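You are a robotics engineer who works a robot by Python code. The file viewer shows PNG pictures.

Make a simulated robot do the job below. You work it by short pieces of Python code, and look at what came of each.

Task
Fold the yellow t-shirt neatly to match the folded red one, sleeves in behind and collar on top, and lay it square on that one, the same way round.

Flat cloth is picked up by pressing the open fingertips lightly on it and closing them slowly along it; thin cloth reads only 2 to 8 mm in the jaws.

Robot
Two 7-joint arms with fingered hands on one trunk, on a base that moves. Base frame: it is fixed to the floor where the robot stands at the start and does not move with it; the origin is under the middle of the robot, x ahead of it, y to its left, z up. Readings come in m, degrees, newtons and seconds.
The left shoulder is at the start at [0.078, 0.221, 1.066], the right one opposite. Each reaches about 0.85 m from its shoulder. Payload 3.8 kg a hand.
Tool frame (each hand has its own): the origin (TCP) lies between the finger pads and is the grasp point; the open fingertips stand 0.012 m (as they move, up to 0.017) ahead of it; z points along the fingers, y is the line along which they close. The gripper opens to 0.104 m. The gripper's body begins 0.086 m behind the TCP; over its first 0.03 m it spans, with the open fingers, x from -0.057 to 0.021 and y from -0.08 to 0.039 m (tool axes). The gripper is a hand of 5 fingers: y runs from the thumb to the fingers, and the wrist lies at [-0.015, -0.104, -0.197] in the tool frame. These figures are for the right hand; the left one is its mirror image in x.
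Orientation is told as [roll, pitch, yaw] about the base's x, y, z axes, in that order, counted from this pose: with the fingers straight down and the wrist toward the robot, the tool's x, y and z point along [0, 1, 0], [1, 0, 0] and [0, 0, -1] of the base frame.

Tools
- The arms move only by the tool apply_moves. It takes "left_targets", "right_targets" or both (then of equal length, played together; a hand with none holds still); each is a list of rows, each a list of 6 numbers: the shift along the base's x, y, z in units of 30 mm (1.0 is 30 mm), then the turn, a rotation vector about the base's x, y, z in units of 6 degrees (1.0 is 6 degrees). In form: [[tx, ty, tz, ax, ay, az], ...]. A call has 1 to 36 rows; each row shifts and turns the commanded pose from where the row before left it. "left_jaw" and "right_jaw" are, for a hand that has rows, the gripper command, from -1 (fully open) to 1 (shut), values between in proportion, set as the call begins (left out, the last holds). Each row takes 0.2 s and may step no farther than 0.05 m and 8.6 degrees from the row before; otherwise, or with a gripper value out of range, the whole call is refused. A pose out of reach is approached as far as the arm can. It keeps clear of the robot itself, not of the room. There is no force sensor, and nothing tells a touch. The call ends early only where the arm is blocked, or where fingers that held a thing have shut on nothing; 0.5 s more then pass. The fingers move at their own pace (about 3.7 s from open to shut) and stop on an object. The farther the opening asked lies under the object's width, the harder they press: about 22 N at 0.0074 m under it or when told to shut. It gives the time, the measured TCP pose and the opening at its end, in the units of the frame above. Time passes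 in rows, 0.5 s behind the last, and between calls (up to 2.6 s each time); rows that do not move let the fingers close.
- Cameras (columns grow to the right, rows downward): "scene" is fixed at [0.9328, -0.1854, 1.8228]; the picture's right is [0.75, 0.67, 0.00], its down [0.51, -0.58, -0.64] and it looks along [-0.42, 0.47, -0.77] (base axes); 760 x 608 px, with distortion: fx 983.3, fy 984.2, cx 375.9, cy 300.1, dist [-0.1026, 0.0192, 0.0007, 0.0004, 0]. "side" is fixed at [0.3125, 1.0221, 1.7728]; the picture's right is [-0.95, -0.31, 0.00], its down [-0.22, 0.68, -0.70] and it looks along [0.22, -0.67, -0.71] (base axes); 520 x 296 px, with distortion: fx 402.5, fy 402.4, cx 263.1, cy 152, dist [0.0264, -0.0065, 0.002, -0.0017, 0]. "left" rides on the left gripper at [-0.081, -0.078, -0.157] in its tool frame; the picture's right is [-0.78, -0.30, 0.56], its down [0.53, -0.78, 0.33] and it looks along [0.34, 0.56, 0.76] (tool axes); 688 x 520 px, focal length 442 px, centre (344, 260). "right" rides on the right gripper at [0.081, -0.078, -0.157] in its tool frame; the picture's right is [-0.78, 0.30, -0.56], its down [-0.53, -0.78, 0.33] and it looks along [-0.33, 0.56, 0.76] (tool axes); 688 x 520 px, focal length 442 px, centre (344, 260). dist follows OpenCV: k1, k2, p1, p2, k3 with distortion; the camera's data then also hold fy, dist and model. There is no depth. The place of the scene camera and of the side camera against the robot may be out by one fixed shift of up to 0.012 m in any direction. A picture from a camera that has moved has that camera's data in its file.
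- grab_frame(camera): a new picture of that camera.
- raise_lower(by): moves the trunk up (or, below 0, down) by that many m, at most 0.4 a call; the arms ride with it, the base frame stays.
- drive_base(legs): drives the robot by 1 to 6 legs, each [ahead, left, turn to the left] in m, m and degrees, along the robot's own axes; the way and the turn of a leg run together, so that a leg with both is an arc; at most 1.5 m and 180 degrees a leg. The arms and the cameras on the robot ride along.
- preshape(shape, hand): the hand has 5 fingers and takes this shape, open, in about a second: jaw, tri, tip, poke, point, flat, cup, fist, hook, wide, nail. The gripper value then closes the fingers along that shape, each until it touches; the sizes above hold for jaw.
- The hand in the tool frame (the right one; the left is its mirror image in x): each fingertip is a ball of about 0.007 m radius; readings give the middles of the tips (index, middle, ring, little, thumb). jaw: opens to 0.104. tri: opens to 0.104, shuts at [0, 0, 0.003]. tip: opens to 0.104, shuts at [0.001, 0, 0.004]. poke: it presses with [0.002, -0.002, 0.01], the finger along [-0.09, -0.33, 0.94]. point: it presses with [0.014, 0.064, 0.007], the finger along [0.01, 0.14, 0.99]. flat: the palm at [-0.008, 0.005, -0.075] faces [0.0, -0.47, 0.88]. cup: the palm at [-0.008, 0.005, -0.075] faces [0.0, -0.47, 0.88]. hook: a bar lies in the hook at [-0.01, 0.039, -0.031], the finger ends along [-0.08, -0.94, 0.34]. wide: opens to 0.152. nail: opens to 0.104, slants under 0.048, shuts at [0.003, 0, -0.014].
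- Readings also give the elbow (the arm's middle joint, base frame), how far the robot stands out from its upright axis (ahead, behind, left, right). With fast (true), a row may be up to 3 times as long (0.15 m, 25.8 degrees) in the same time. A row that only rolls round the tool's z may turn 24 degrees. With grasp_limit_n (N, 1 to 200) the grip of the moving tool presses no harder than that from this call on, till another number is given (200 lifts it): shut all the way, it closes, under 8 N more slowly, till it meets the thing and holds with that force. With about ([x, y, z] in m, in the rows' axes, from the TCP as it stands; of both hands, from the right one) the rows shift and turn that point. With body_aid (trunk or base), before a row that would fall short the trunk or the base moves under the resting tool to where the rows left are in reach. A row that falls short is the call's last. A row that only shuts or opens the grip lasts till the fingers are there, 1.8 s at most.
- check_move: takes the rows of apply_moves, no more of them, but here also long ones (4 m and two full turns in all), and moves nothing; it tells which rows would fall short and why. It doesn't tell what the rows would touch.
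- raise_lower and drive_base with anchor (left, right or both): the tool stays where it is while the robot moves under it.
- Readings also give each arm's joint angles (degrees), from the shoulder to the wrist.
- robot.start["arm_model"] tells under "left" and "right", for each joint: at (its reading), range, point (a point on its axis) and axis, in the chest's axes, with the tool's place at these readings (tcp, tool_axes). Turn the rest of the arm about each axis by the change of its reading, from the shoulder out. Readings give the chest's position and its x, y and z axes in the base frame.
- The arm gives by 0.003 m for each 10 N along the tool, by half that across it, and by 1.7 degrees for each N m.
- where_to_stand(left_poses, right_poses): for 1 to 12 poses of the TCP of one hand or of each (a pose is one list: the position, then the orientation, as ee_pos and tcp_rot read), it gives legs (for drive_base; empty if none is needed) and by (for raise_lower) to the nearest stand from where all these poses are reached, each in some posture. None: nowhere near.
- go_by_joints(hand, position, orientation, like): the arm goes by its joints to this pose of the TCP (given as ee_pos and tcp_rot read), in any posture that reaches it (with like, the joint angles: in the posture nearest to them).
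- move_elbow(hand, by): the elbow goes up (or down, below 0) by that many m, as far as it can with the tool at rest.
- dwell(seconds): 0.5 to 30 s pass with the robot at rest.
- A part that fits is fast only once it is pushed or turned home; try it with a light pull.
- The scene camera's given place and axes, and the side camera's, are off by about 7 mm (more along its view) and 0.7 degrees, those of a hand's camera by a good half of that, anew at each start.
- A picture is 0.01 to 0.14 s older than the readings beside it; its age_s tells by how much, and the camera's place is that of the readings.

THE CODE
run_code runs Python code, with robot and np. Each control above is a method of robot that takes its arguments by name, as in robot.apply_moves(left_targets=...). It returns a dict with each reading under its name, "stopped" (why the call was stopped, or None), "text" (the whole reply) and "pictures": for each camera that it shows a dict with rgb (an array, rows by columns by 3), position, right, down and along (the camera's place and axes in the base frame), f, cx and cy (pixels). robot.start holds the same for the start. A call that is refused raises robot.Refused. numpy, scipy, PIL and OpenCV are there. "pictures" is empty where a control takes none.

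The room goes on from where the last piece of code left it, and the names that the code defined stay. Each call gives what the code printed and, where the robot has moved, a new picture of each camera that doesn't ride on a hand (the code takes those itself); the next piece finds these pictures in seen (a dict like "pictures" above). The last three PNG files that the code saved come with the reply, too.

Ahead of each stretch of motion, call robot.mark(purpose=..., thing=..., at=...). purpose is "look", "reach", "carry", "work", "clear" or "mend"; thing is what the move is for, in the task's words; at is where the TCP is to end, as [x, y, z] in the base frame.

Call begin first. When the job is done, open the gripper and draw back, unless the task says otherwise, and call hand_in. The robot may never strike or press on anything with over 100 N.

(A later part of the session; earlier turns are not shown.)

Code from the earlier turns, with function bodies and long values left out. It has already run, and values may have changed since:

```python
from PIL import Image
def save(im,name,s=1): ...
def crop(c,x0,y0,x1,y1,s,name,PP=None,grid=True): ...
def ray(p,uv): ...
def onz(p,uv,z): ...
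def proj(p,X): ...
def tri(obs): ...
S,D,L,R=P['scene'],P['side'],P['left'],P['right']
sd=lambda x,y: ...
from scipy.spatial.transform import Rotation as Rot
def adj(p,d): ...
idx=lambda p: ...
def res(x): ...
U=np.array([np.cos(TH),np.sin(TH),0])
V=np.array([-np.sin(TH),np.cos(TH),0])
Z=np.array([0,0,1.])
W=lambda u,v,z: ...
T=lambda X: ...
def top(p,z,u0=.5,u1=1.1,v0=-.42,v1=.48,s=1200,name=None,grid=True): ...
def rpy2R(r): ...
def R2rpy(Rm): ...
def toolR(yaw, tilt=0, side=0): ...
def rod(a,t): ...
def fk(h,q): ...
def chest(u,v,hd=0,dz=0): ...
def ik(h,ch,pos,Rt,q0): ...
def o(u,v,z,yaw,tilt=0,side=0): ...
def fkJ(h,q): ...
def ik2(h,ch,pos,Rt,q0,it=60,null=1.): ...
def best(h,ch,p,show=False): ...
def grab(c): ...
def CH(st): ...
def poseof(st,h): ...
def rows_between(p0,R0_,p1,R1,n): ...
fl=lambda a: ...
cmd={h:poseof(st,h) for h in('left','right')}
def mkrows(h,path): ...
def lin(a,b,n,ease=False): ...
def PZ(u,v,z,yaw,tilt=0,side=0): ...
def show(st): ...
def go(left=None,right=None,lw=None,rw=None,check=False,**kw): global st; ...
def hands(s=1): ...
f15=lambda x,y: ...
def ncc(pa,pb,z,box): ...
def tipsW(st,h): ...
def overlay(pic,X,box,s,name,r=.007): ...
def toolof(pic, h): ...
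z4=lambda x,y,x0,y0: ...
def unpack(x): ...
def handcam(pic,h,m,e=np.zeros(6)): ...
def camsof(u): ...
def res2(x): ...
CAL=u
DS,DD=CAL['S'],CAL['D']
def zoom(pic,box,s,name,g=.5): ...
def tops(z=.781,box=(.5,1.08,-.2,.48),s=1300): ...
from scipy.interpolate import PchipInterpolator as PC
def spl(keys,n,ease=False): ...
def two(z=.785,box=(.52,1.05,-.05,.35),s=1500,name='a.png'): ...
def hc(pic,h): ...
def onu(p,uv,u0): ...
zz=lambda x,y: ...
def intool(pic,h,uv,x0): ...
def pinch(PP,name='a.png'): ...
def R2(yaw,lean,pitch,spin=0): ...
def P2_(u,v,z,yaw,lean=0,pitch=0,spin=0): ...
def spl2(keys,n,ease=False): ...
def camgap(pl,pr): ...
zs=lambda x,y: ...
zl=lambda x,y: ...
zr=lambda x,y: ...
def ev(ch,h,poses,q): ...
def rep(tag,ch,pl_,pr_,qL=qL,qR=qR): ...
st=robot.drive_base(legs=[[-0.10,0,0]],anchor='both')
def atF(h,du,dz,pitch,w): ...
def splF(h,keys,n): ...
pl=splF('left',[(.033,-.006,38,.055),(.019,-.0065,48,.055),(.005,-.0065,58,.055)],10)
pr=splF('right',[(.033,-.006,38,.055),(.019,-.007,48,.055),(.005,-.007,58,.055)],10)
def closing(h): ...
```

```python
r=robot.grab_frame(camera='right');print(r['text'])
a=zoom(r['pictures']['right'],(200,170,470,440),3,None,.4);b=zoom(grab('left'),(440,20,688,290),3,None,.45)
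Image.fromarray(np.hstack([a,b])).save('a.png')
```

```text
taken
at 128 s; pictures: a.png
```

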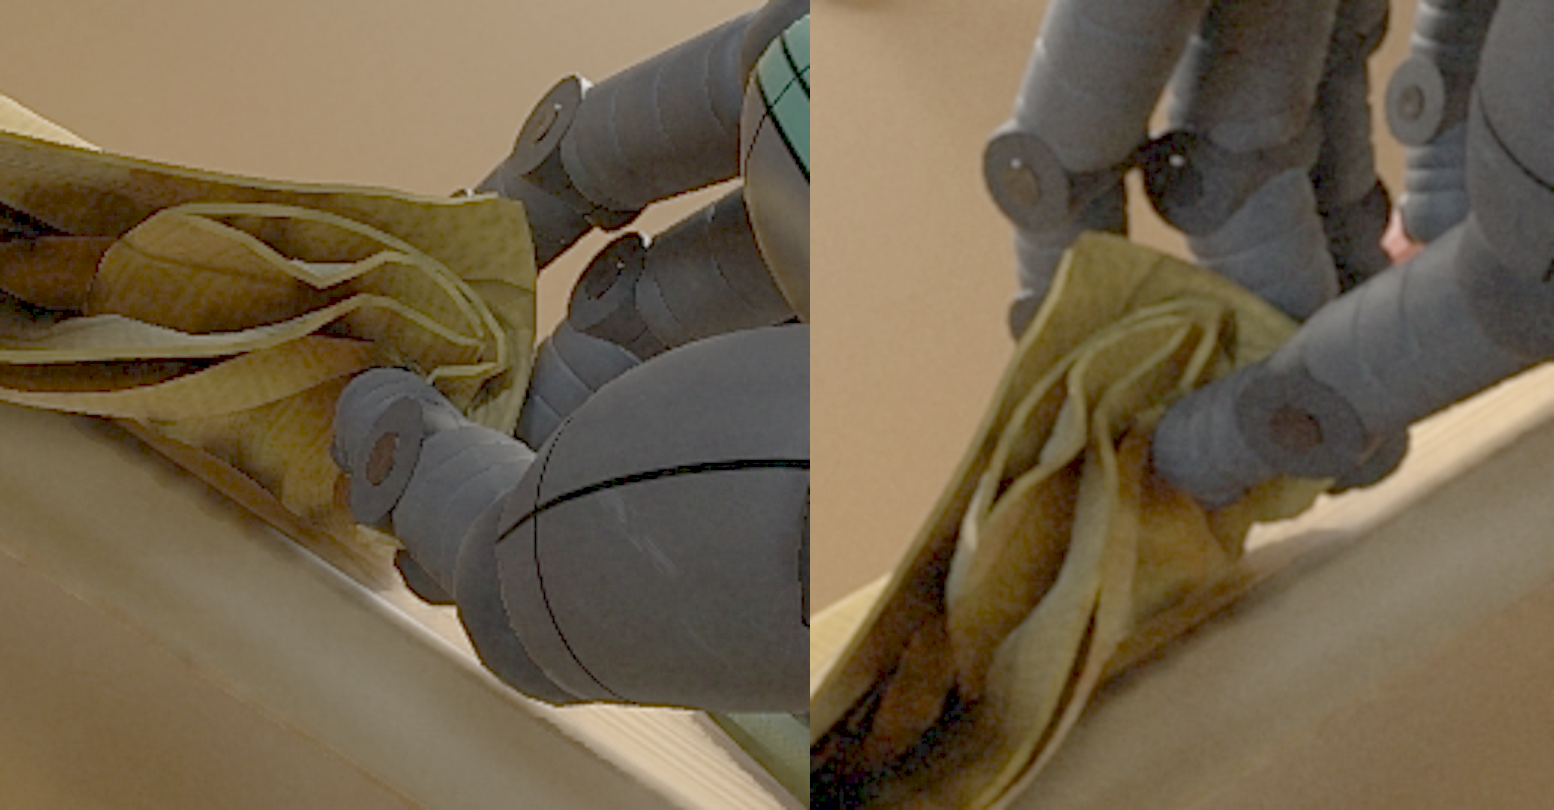

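```python
robot.mark(purpose="mend",thing="folded yellow t-shirt, grip the right shoulder again",at=fl(cmd['right'][0]))
go(None,[cmd['right']]*6,rw=.03)
P39=hands(1.5)
```

```text
t 130.6 stopped None
left uvz [0.5447 0.2057 0.7977] err mm [-0.9  0.1  0.8] rot err [-0.2 -0.2 -0.2] w 0.0 q [ 54.  51. -85. 119. -60. -60. 110.]
   tips [[-0.0064, 0.0059, 0.0054], [0.0092, 0.0079, 0.0059], [0.0274, 0.0005, 0.0005], [0.0434, 0.0012, -0.0116], [-0.0013, -0.0113, 0.0042]]
right uvz [0.5393 0.0706 0.7923] err mm [-0.3  1.2 -0.1] rot err [-0.1 -0.1 -0.1] w 0.024 q [ 66.  50. -99. 119. -57. -68. 113.]
   tips [[0.0062, 0.017, 0.0034], [-0.0106, 0.0201, 0.0044], [-0.0276, 0.0141, 0.0], [-0.0433, 0.0161, -0.012], [-0.0001, -0.0158, 0.0022]]
at 131 s; pictures: scene, side, l.png, r.png
```

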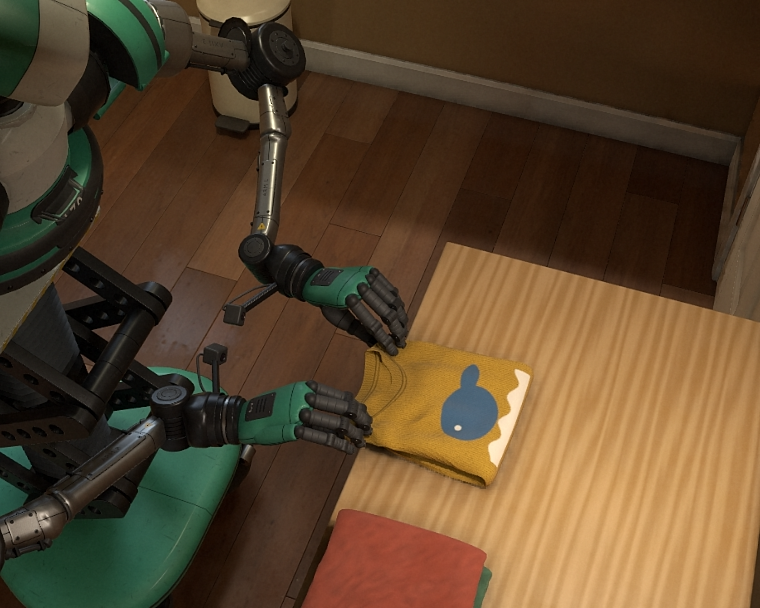

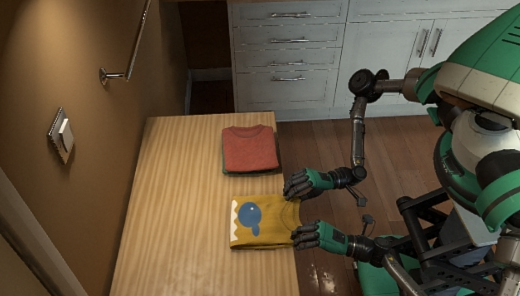

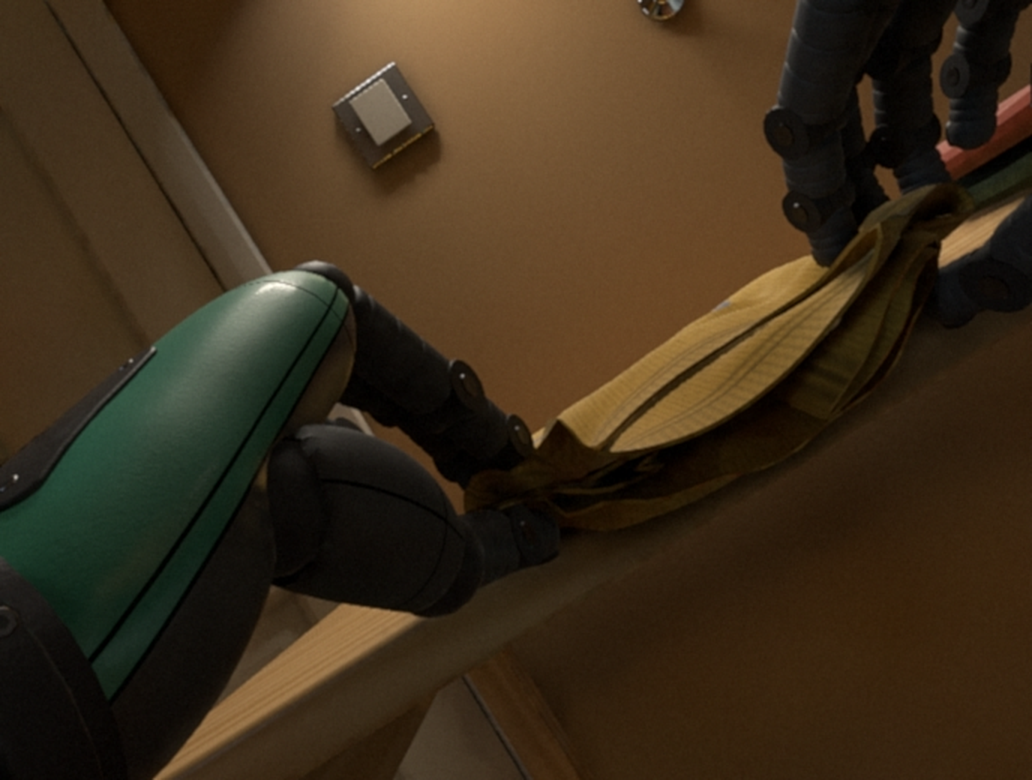

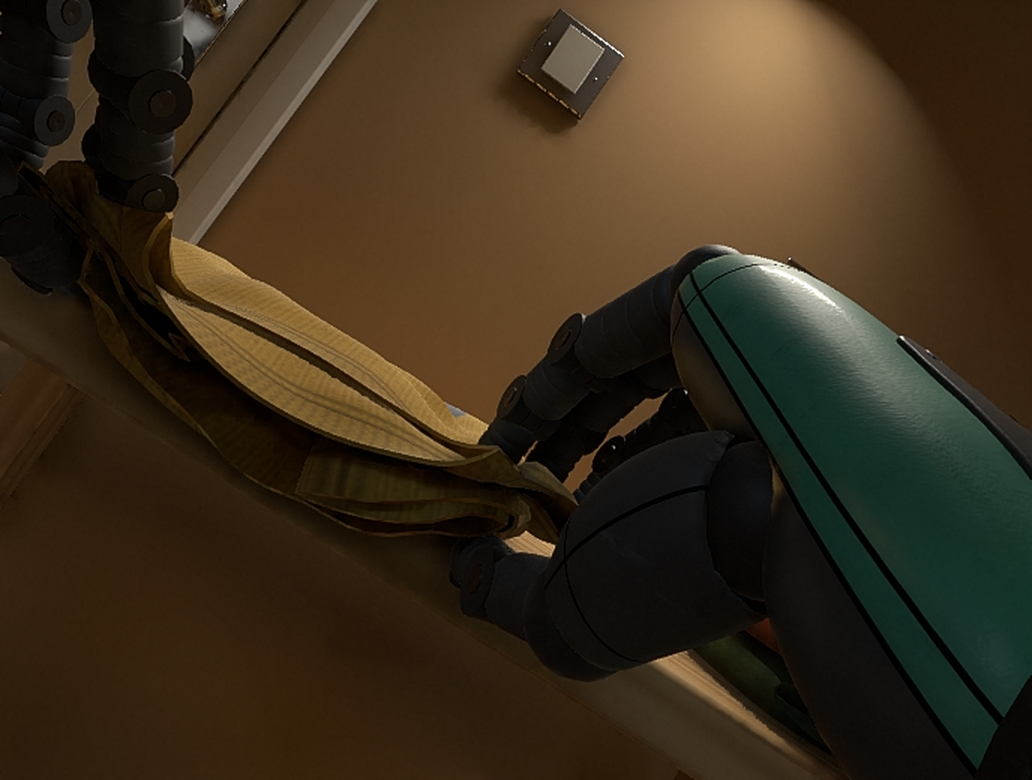

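```python
Q={c:grab(c) for c in('left','right')}
cl=hc(Q['left'],'left');cr=hc(Q['right'],'right')
a=zoom(Q['right'],(200,200,440,440),4,None,.42);b=zoom(Q['left'],(488,40,688,280),4,None,.45)
Image.fromarray(np.hstack([a,b])).save('a.png')
X,e=tri([(cr,f15(528,518)),(cl,f15(938,250))]);print(T(X),e)
for u0 in(.52,.53,.54): print(T(onu(cr,f15(528,518),u0)).round(4))
print([T(x).round(4).tolist() for x in tipsW(st,'right')])
```

```text
[0.56479194 0.05592015 0.7922    ] [0.0012, 0.0012]
[0.52   0.0655 0.7962]
[0.53   0.0633 0.7956]
[0.54   0.0612 0.7949]
[[0.5491, 0.0796, 0.805], [0.5556, 0.064, 0.8073], [0.5531, 0.0458, 0.8047], [0.548, 0.0284, 0.8128], [0.5332, 0.0688, 0.7776]]
at 131 s; pictures: a.png
```

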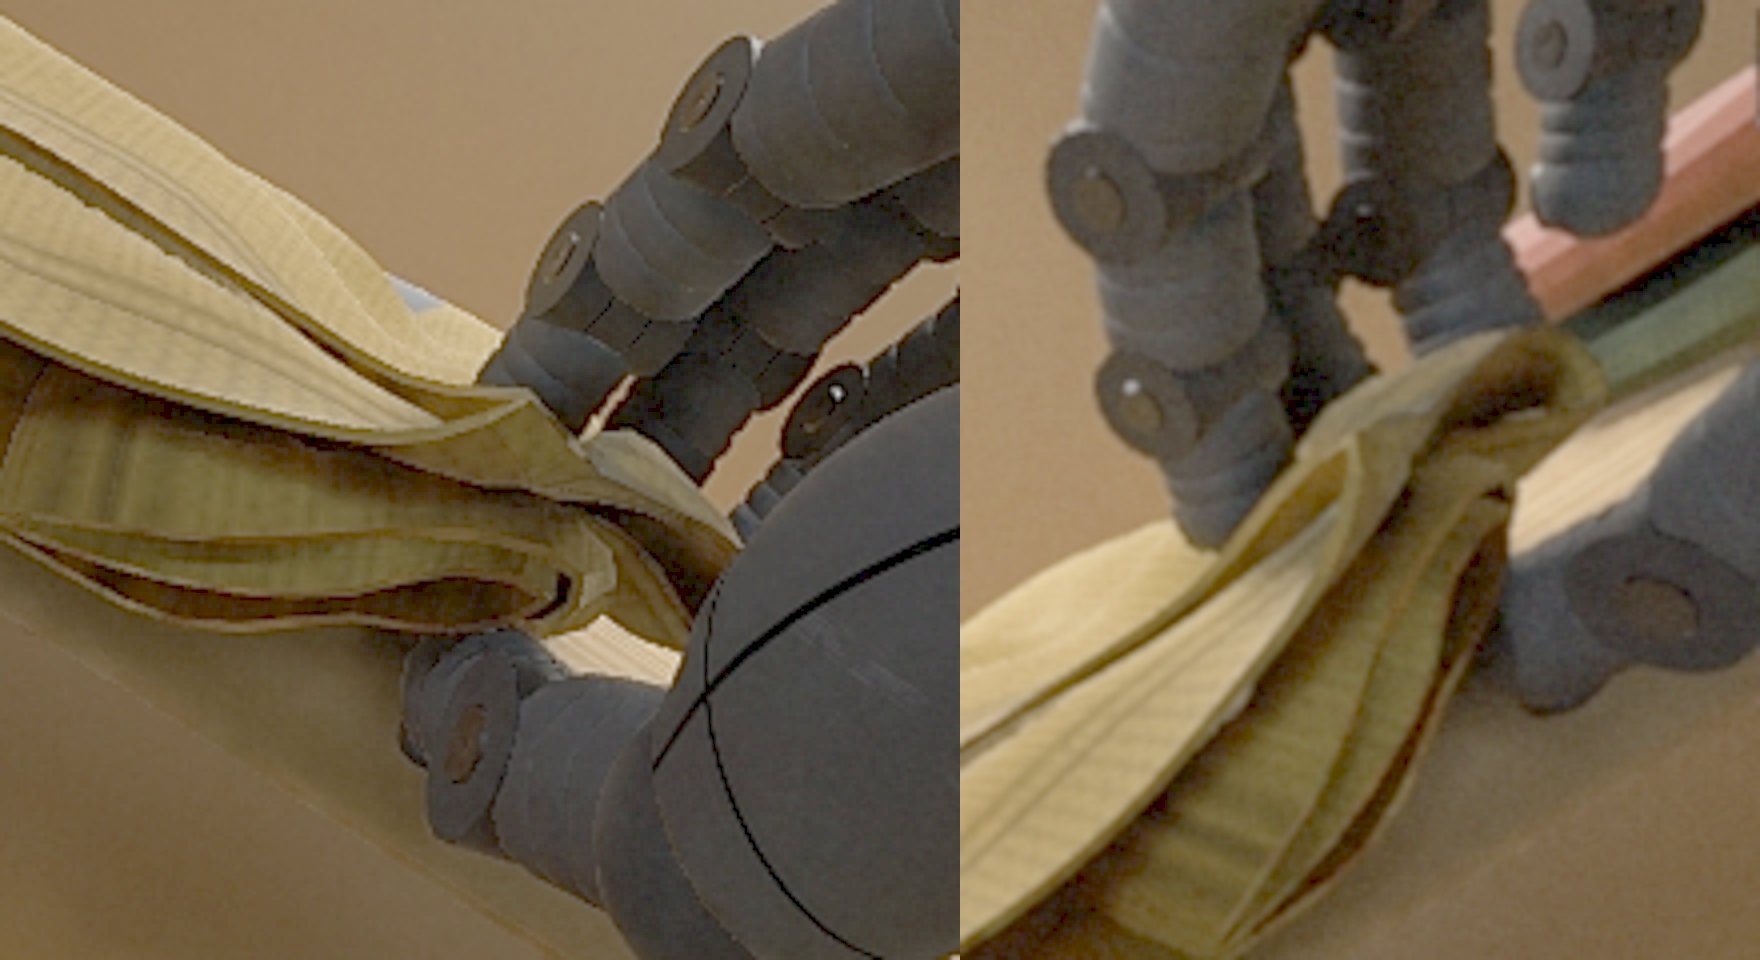

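```python
p0,R_=cmd['right']
pr=[(p0+V*.0065*min(1,i/2)+U*.001*min(1,i/2),R_) for i in range(1,9)]
go(None,pr,rw=0)
P40=hands(1.5)
a=zoom(P40['right'],(200,200,440,440),4,None,.42);b=zoom(P40['left'],(488,40,688,280),4,None,.45)
Image.fromarray(np.hstack([a,b])).save('a.png')
```

```text
t 132.2 stopped None
left uvz [0.5446 0.2058 0.7978] err mm [-1.   0.1  0.9] rot err [-0.2 -0.2 -0.2] w 0.0 q [ 54.  51. -85. 119. -60. -60. 110.]
   tips [[-0.0064, 0.0059, 0.0054], [0.0092, 0.0079, 0.0059], [0.0274, 0.0005, 0.0005], [0.0434, 0.0012, -0.0116], [-0.0013, -0.0113, 0.0042]]
right uvz [0.5398 0.077  0.7931] err mm [-0.7  1.1  0.7] rot err [-0.  -0.1 -0. ] w 0.0128 q [ 66.  49. -99. 118. -57. -68. 112.]
   tips [[0.0069, 0.014, 0.0038], [-0.0108, 0.0139, 0.0026], [-0.0272, 0.0096, -0.0003], [-0.0429, 0.0121, -0.0115], [0.0013, -0.0034, 0.0002]]
at 132 s; pictures: scene, side, l.png, r.png, a.png
```

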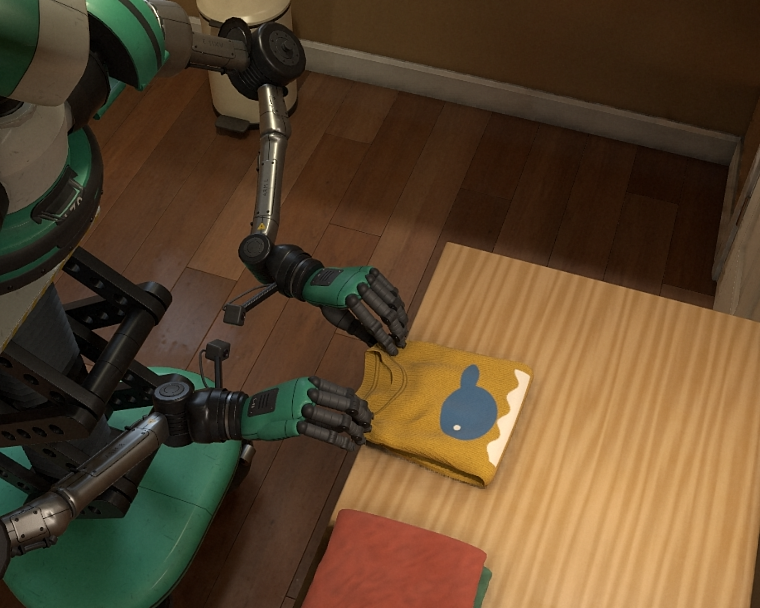

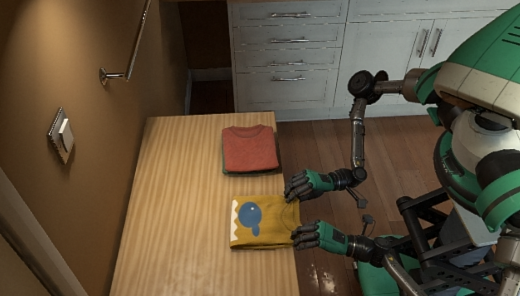

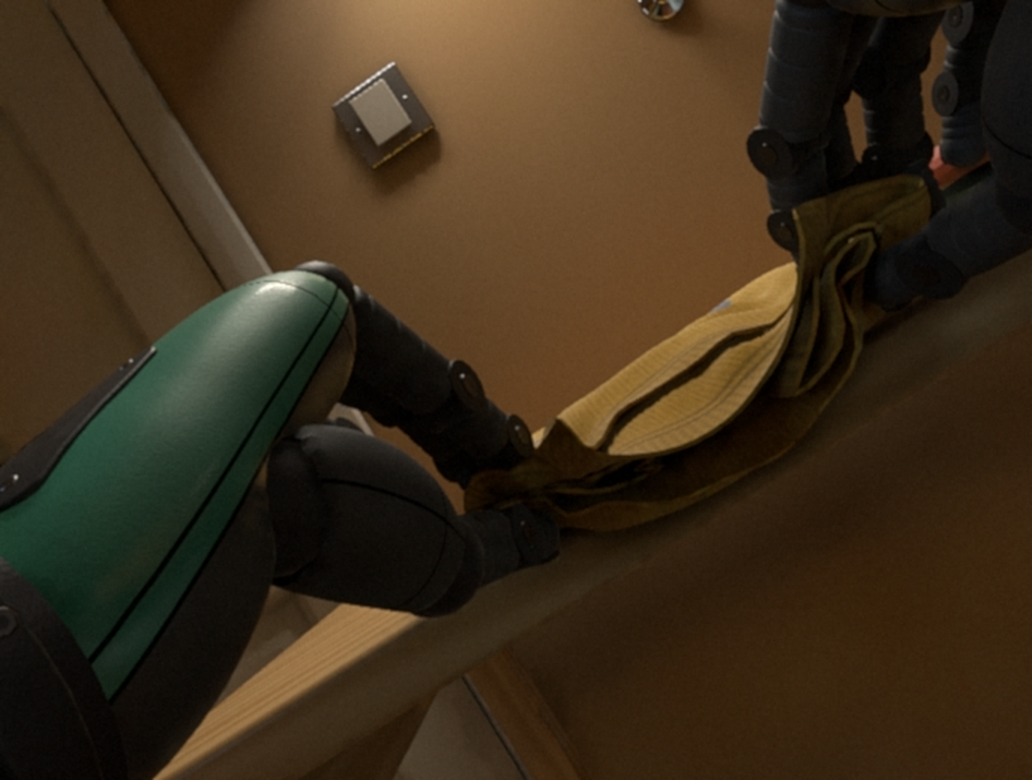

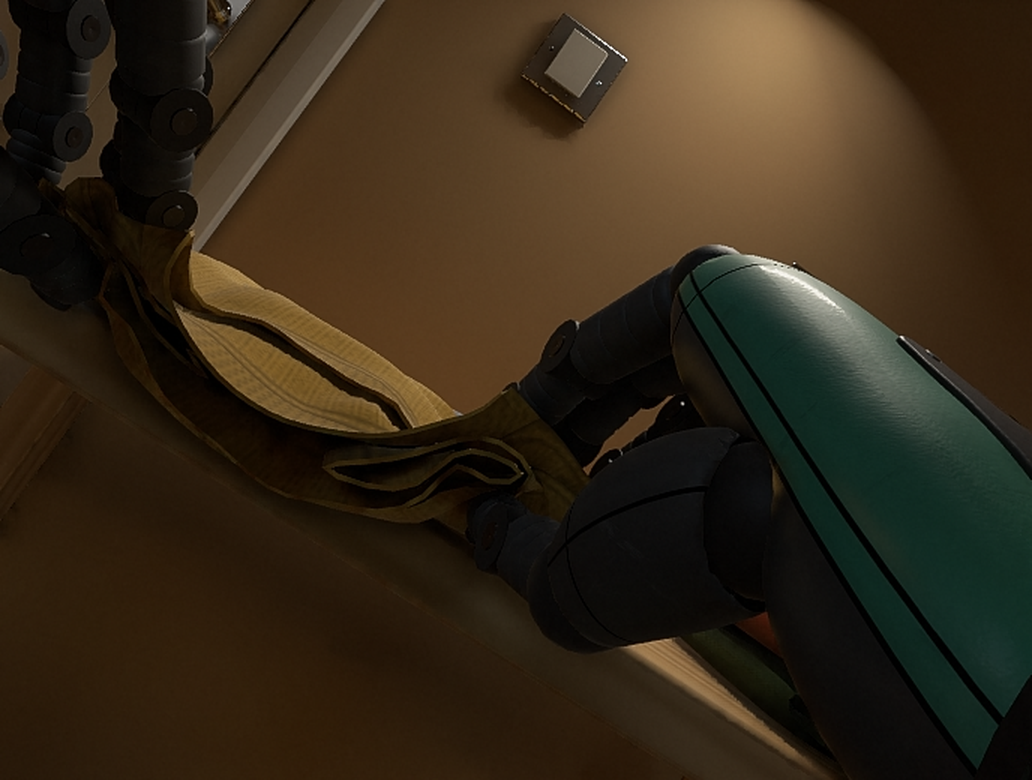

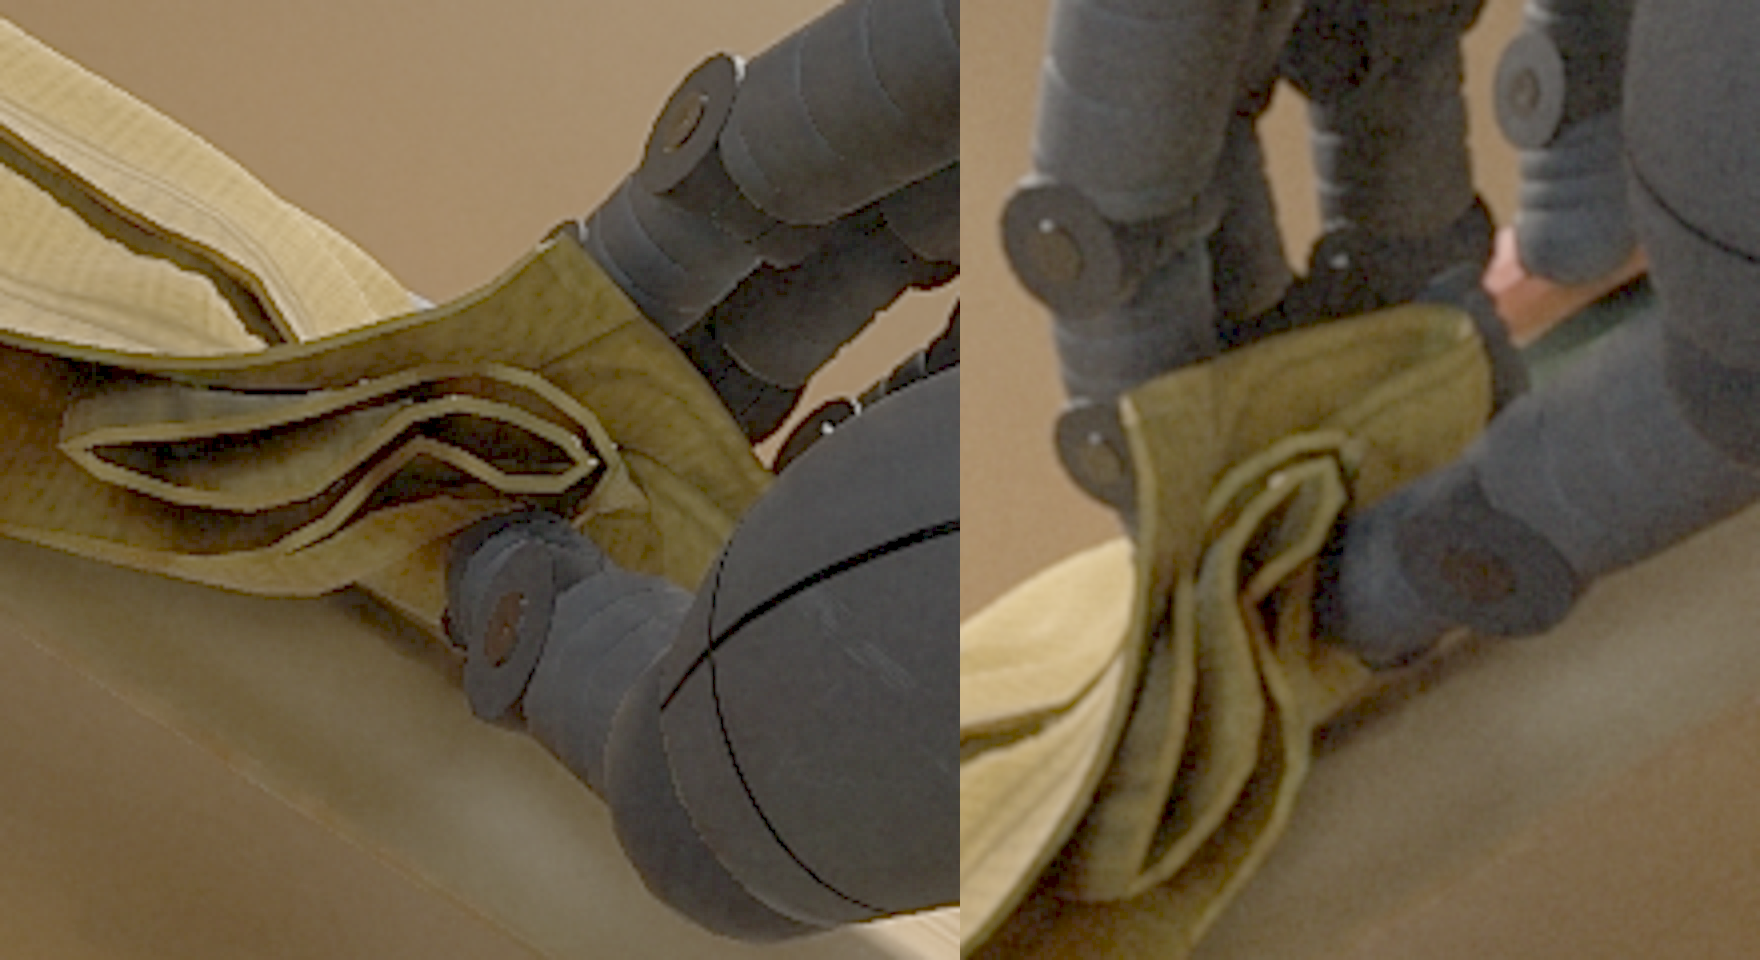

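```python
def pair(u,v,z,pitch,spin,s=.0685):
    Rz=Rot.from_rotvec(Z*np.radians(spin)).as_matrix();m=W(u,v,z);d=Rz@W(.0025,s,.0022)
    return (m+d,R2(-8,12,pitch,spin)),(m-d,R2(8,-12,pitch,spin))
def splP(keys,n,ease=False):
    K=np.array(keys,float);f=PC(np.linspace(0,1,len(K)),K);s=np.arange(1,n+1)/n
    if ease: s=(1-np.cos(np.pi*s))/2
    o_=[pair(*f(x)) for x in s];return [a for a,b in o_],[b for a,b in o_]
m0=T((cmd['left'][0]+cmd['right'][0])/2);print(m0,T(cmd['left'][0]-cmd['right'][0])/2)
robot.mark(purpose="carry",thing="folded yellow t-shirt, onto the red one",at=fl(W(.596,-.222,.834)))
pl,pr=splP([(*m0,58,0,.065),(.548,.139,.82,54,0,.0675),(.560,.138,.85,48,0,.0685)],7)
go(pl,pr)
P41=hands(1.5)
```

```text
[0.54305904 0.14075    0.7946049 ] [0.0025     0.06488526 0.00225   ]
t 134.1 stopped None
left uvz [0.5616 0.2066 0.8524] err mm [-0.9  0.1  0.2] rot err [ 0.3 -0.  -0.1] w 0.0 q [ 64.  54. -81. 127. -31. -57.  95.]
   tips [[-0.0064, 0.0059, 0.0054], [0.0092, 0.0079, 0.0059], [0.0274, 0.0005, 0.0005], [0.0434, 0.0012, -0.0116], [-0.0013, -0.0113, 0.0042]]
right uvz [0.5574 0.0703 0.848 ] err mm [-0.1  0.8  0.2] rot err [ 0.1 -0.  -0. ] w 0.0095 q [ 75.  54. -93. 128. -31. -62. 102.]
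   tips [[0.0064, 0.0142, 0.0035], [-0.0109, 0.0133, 0.0022], [-0.0269, 0.0081, -0.0003], [-0.0433, 0.0097, -0.0117], [0.0013, -0.0034, 0.0002]]
at 134 s; pictures: scene, side, l.png, r.png
```

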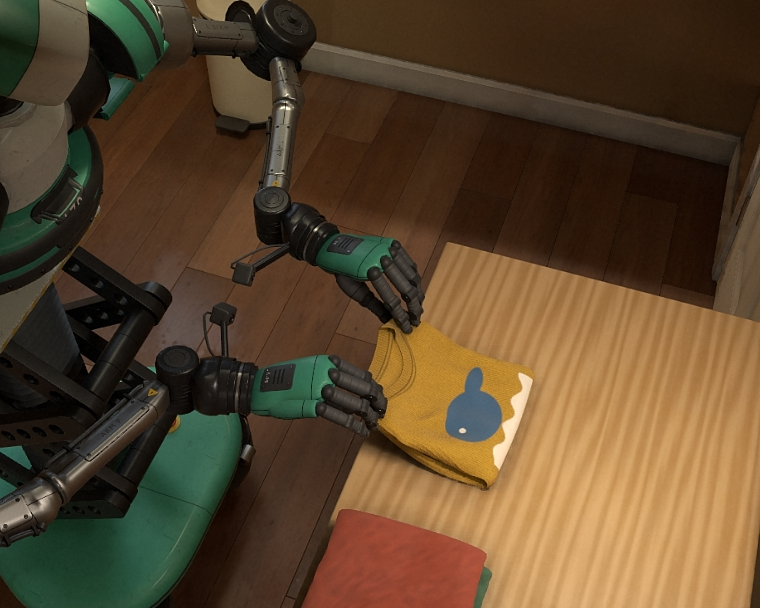

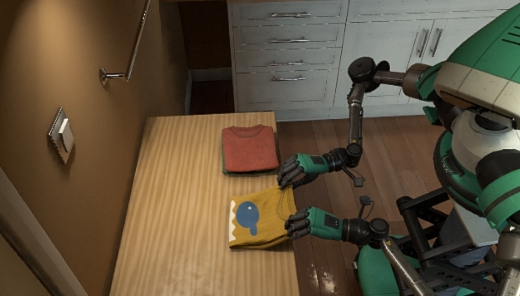

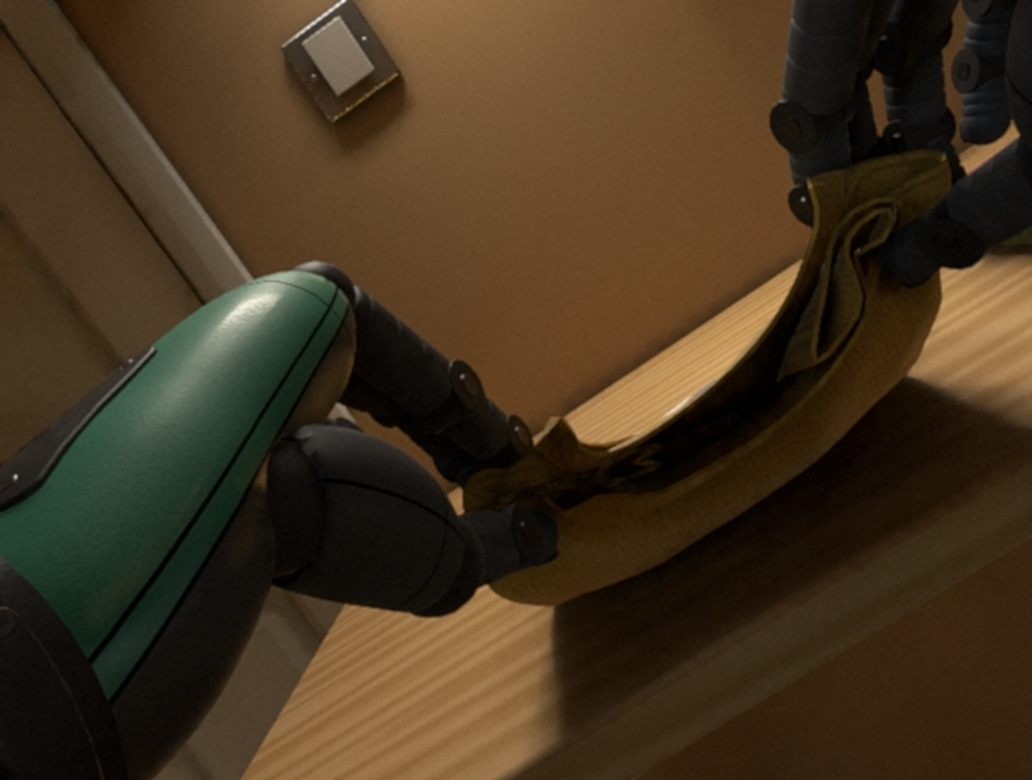

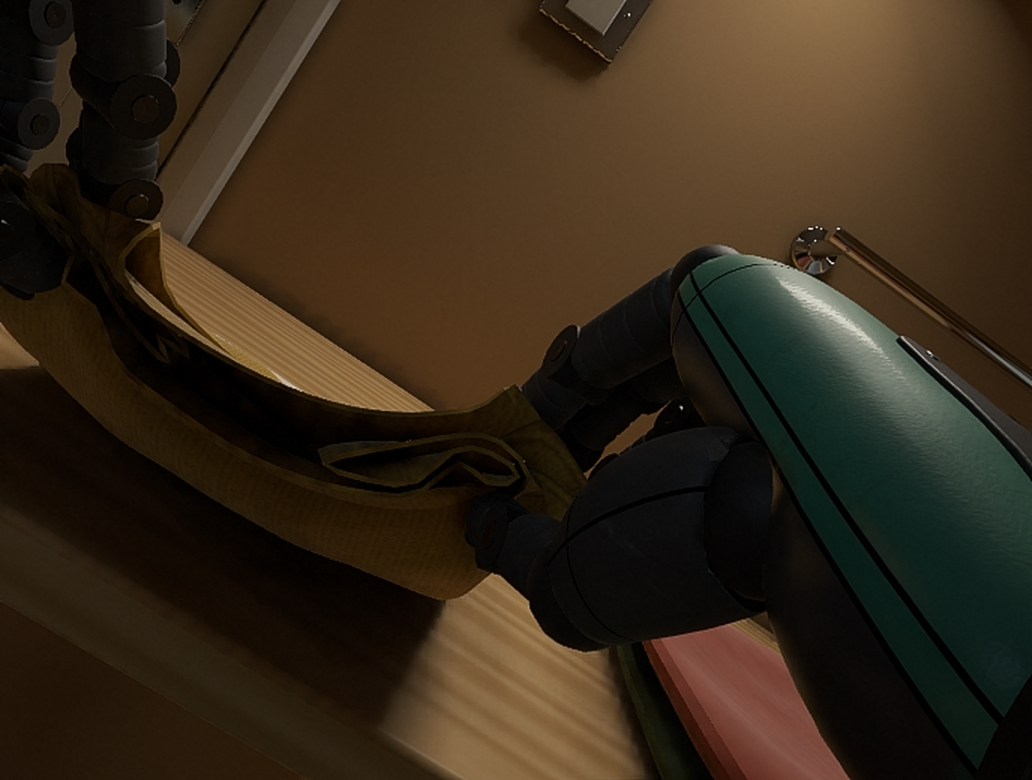

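```python
pl,pr=splP([(.560,.138,.85,48,0,.0685),(.595,.138,.91,42,0,.0695),(.645,.136,.965,37,2,.07),(.685,.115,1.005,35,14,.07),(.70,.085,1.025,35,30,.07)],18)
go(pl,pr,check=True)
ch=CH(st)
rep('lift',ch,pl[5::6],pr[5::6],np.array(st['left_joint angles']),np.array(st['right_joint angles']))
a,b=splP([(.664,-.05,1.02,35,90,.07),(.664,-.10,.94,42,90,.07),(.664,-.17,.87,50,90,.07),(.664,-.222,.834,58,90,.07),(.664,-.29,.83,58,90,.07)],4)
rep('place',chest(.25,-.65,60),a,b,np.array([100,12,-69,81,25,-92,78.]),np.array([96,24,-48,49,88,-61,-23.]))
```

```text
every row is in reach
left fingertips at the last pose, as now bent (base frame): [[0.57, 0.391, 1.028], [0.561, 0.404, 1.027], [0.542, 0.413, 1.026], [0.527, 0.421, 1.034], [0.555, 0.386, 1.018]]
right fingertips at the last pose, as now bent (base frame): [[0.668, 0.317, 1.029], [0.683, 0.309, 1.028], [0.695, 0.297, 1.026], [0.707, 0.286, 1.035], [0.665, 0.3, 1.021]]
lift
    left [ 75.  51. -70. 123.   3. -56.  77.] 0.0 elb [0.26 0.57 0.98] wr [0.41 0.28 1.01]
    left [ 86.  37. -66. 109.  16. -69.  70.] 0.0 elb [0.32 0.51 1.  ] wr [0.47 0.23 1.09]
    left [ 93.  15. -70.  95.   7. -96.  78.] 0.0 elb [0.36 0.41 1.02] wr [0.47 0.11 1.12]
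    right [ 81.  53. -77. 124.   2. -56.  83.] 0.0 elb [ 0.27 -0.3   1.  ] wr [ 0.41 -0.    1.  ]
    right [ 93.  50. -74. 105.  36. -39.  56.] 0.0 elb [ 0.29 -0.29  1.03] wr [ 0.51 -0.04  1.09]
    right [ 92.  43. -63.  76. 103. -36. -21.] 0.0 elb [ 0.31 -0.26  1.03] wr [ 0.6  -0.13  1.12]
place
    left [ 85.  12. -79.  95.  -9. -96.  86.] 0.0 elb [ 0.21 -0.21  0.98] wr [ 0.52 -0.3   1.01]
    left [ 58.   4. -72.  95. -45. -94.  78.] 0.0 elb [ 0.21 -0.3   0.86] wr [ 0.52 -0.38  0.91]
    left [ 38.  -3. -68.  90. -73. -85.  78.] 0.0 elb [ 0.2  -0.38  0.81] wr [ 0.52 -0.43  0.85]
    left [ 28. -10. -69.  90. -85. -85.  76.] 0.0 elb [ 0.2  -0.44  0.79] wr [ 0.52 -0.5   0.85]
    right [ 61.  37. -31.  81.  94. -38. -38.] 0.0 elb [ 0.72 -0.61  0.92] wr [ 0.8  -0.3   1.01]
    right [ 33.  32.  -8.  92. 101. -40. -60.] 0.0 elb [ 0.67 -0.67  0.84] wr [ 0.8  -0.38  0.91]
    right [ 21.  18.  10.  94. 104. -52. -78.] 0.0 elb [ 0.6  -0.69  0.8 ] wr [ 0.8  -0.44  0.84]
    right [ 11.  16.  20. 102. 104. -60. -77.] 0.0 elb [ 0.56 -0.72  0.79] wr [ 0.8  -0.5   0.84]
at 134 s; pictures: scene, side
```

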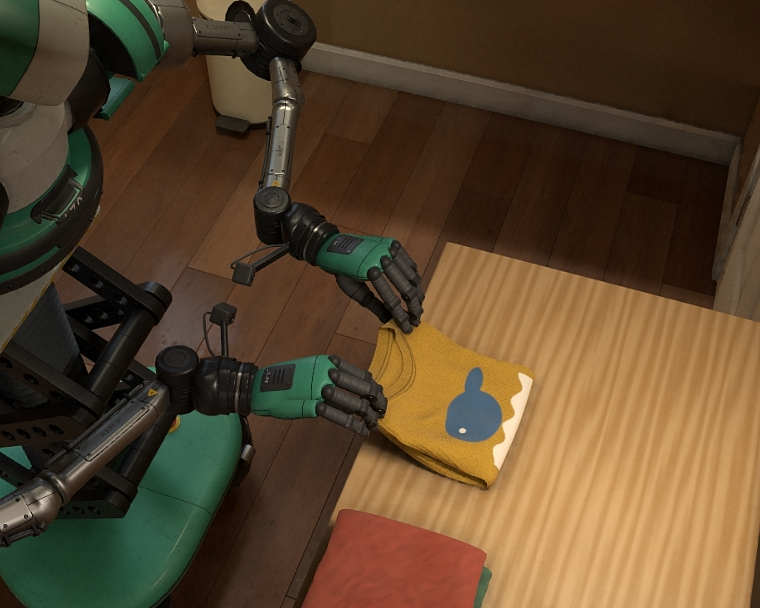

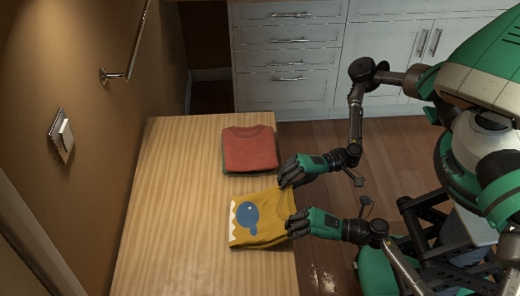

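```python
go(pl,pr)
P42=hands(1.5)
sc=adj(grab('scene'),DS);sd_=adj(grab('side'),DD)
zoom(sd_,(170,110,320,260),6,'a.png',.7);
```

```text
t 138.3 stopped None
left uvz [0.6672 0.1479 1.0275] err mm [0.  1.1 0.3] rot err [ 0.1 -0.1 -0.2] w 0.0 q [ 98.  17. -74.  95.  11. -95.  82.]
   tips [[-0.0064, 0.0059, 0.0054], [0.0092, 0.0079, 0.0059], [0.0274, 0.0005, 0.0005], [0.0434, 0.0012, -0.0116], [0.0001, -0.0109, 0.0033]]
right uvz [0.7328 0.0248 1.0233] err mm [-0.1  1.6  0.5] rot err [ 0.2 -0.1 -0.1] w 0.0082 q [106.  46. -85.  76. 121. -27. -27.]
   tips [[0.0044, 0.014, 0.0038], [-0.0117, 0.0124, 0.0026], [-0.0268, 0.0067, -0.0001], [-0.0427, 0.0093, -0.0117], [0.0015, -0.0042, 0.0009]]
at 139 s; pictures: scene, side, l.png, r.png, a.png
```

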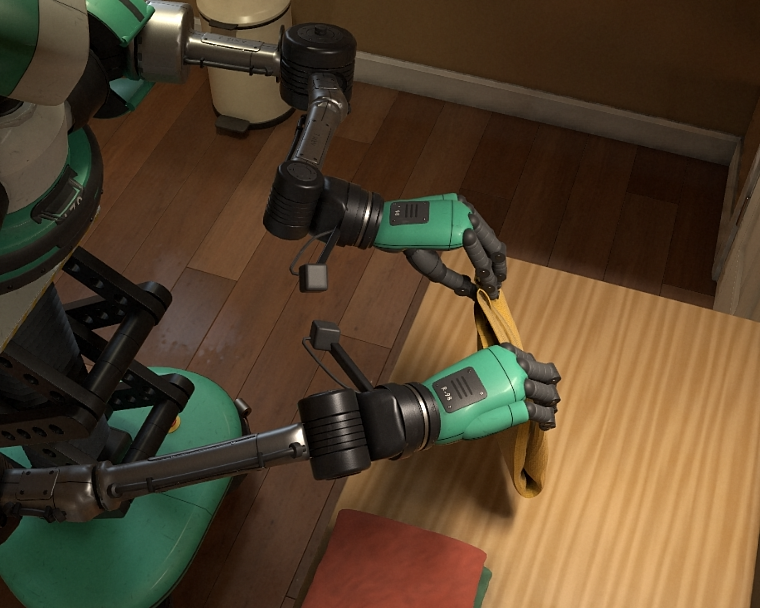

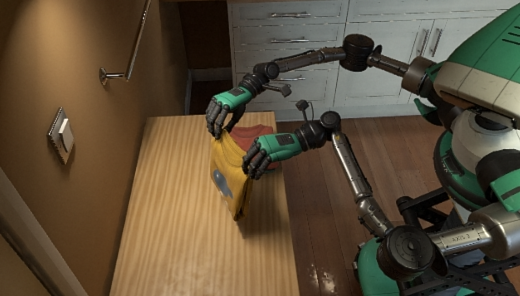

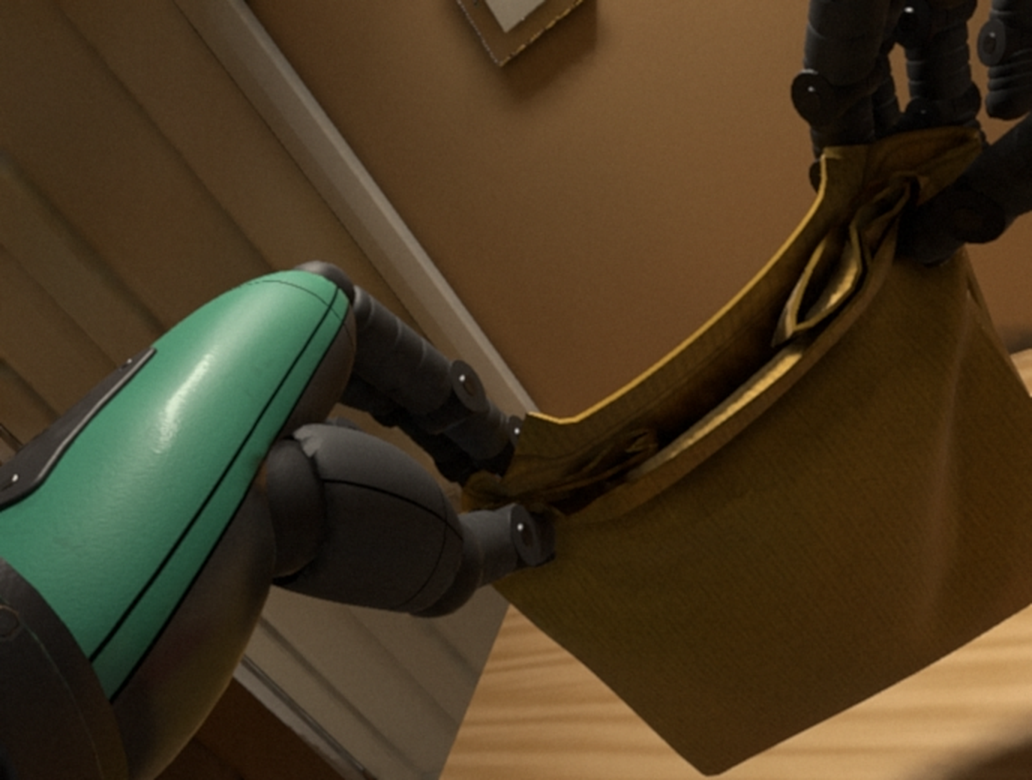

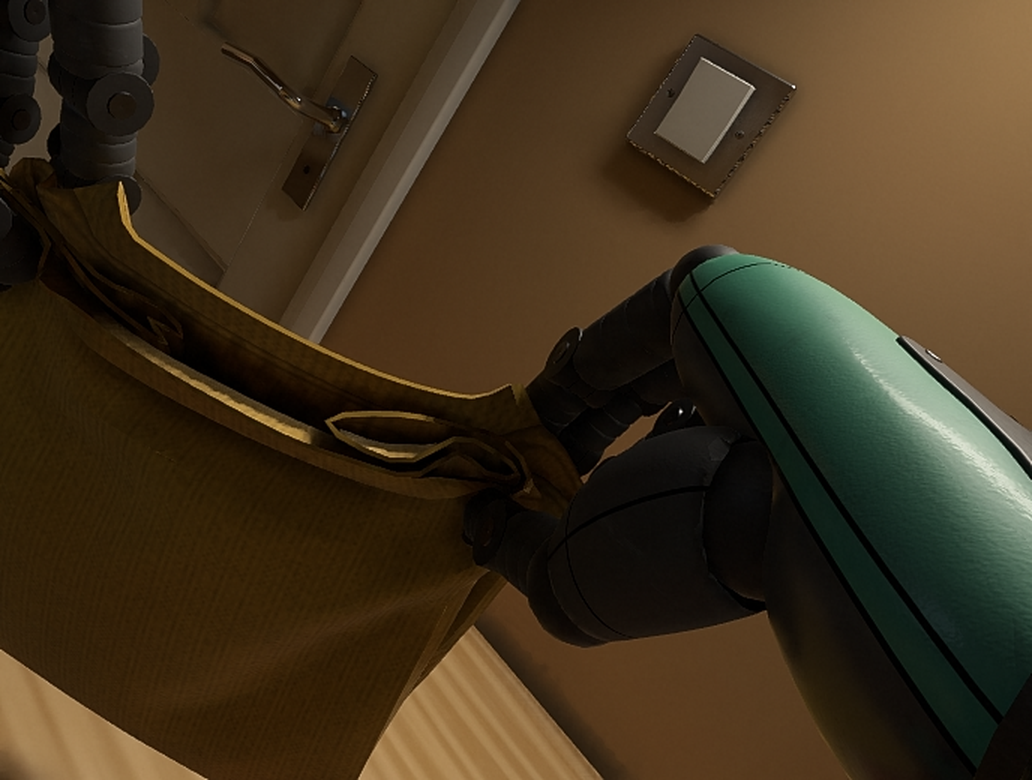

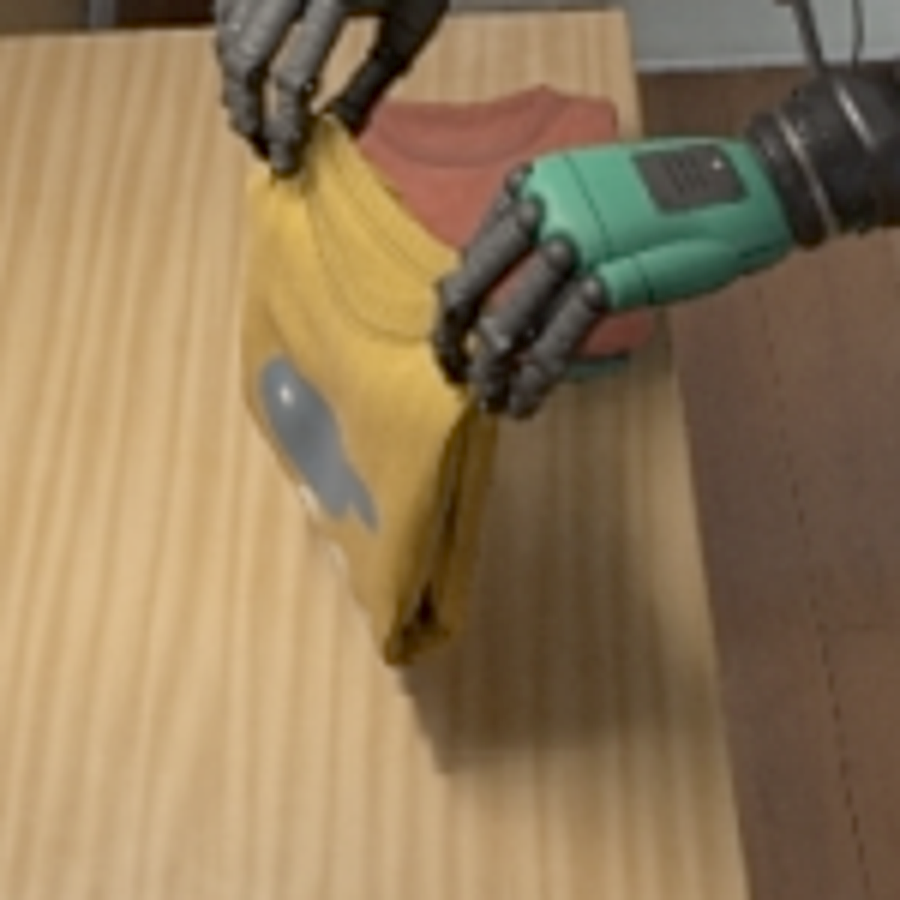

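```python
cl=hc(P42['left'],'left')
X,e=tri([(cl,f15(708,775)),(sd_,(236,220.3))]);print('bottom L',T(X),e)
for z in(.83,.84,.85): print('bottom R',T(onz(sc,(530,496),z)).round(4))
print('top of TCPs',T(poseof(st,'left')[0]),T(poseof(st,'right')[0]))
r0=handcam(R,'right',CAL['right'],CAL['R0']);d0=adj(D,DD);s0=adj(S,DS)
box=(.54,.80,-.30,0.0)
a=top(r0,.810,*box,2400);b=top(d0,.810,*box,2400);c=top(s0,.810,*box,2400)
Image.fromarray(np.hstack([a,b])).save('a.png');Image.fromarray(c).save('b.png')
print('NL',T(tri([(s0,(343,510)),(r0,(144,242))])[0]),'FL',T(tri([(s0,(486,551)),(r0,(165,105))])[0]))
for uv in[(250,70),(262,100),(300,60),(330,100)]: print('cab',[T(onz(d0,uv,z)).round(2).tolist() for z in(.1,.3)])
```

```text
bottom L [0.70170128 0.17661453 0.8451    ] [0.0061, 0.0061]
bottom R [0.7684 0.0278 0.83  ]
bottom R [0.7686 0.0222 0.84  ]
bottom R [0.7688 0.0166 0.85  ]
top of TCPs [0.66719967 0.14793459 1.0275    ] [0.73275747 0.02477147 1.0233    ]
NL [ 0.57035873 -0.04953767  0.811     ] FL [ 0.73803051 -0.04690227  0.8145    ]
cab [[0.6, -1.65, 0.1], [0.61, -1.35, 0.3]]
cab [[0.53, -1.3, 0.1], [0.55, -1.04, 0.3]]
cab [[0.22, -1.75, 0.1], [0.27, -1.45, 0.3]]
cab [[0.08, -1.26, 0.1], [0.15, -1.01, 0.3]]
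at 139 s; pictures: a.png, b.png
```

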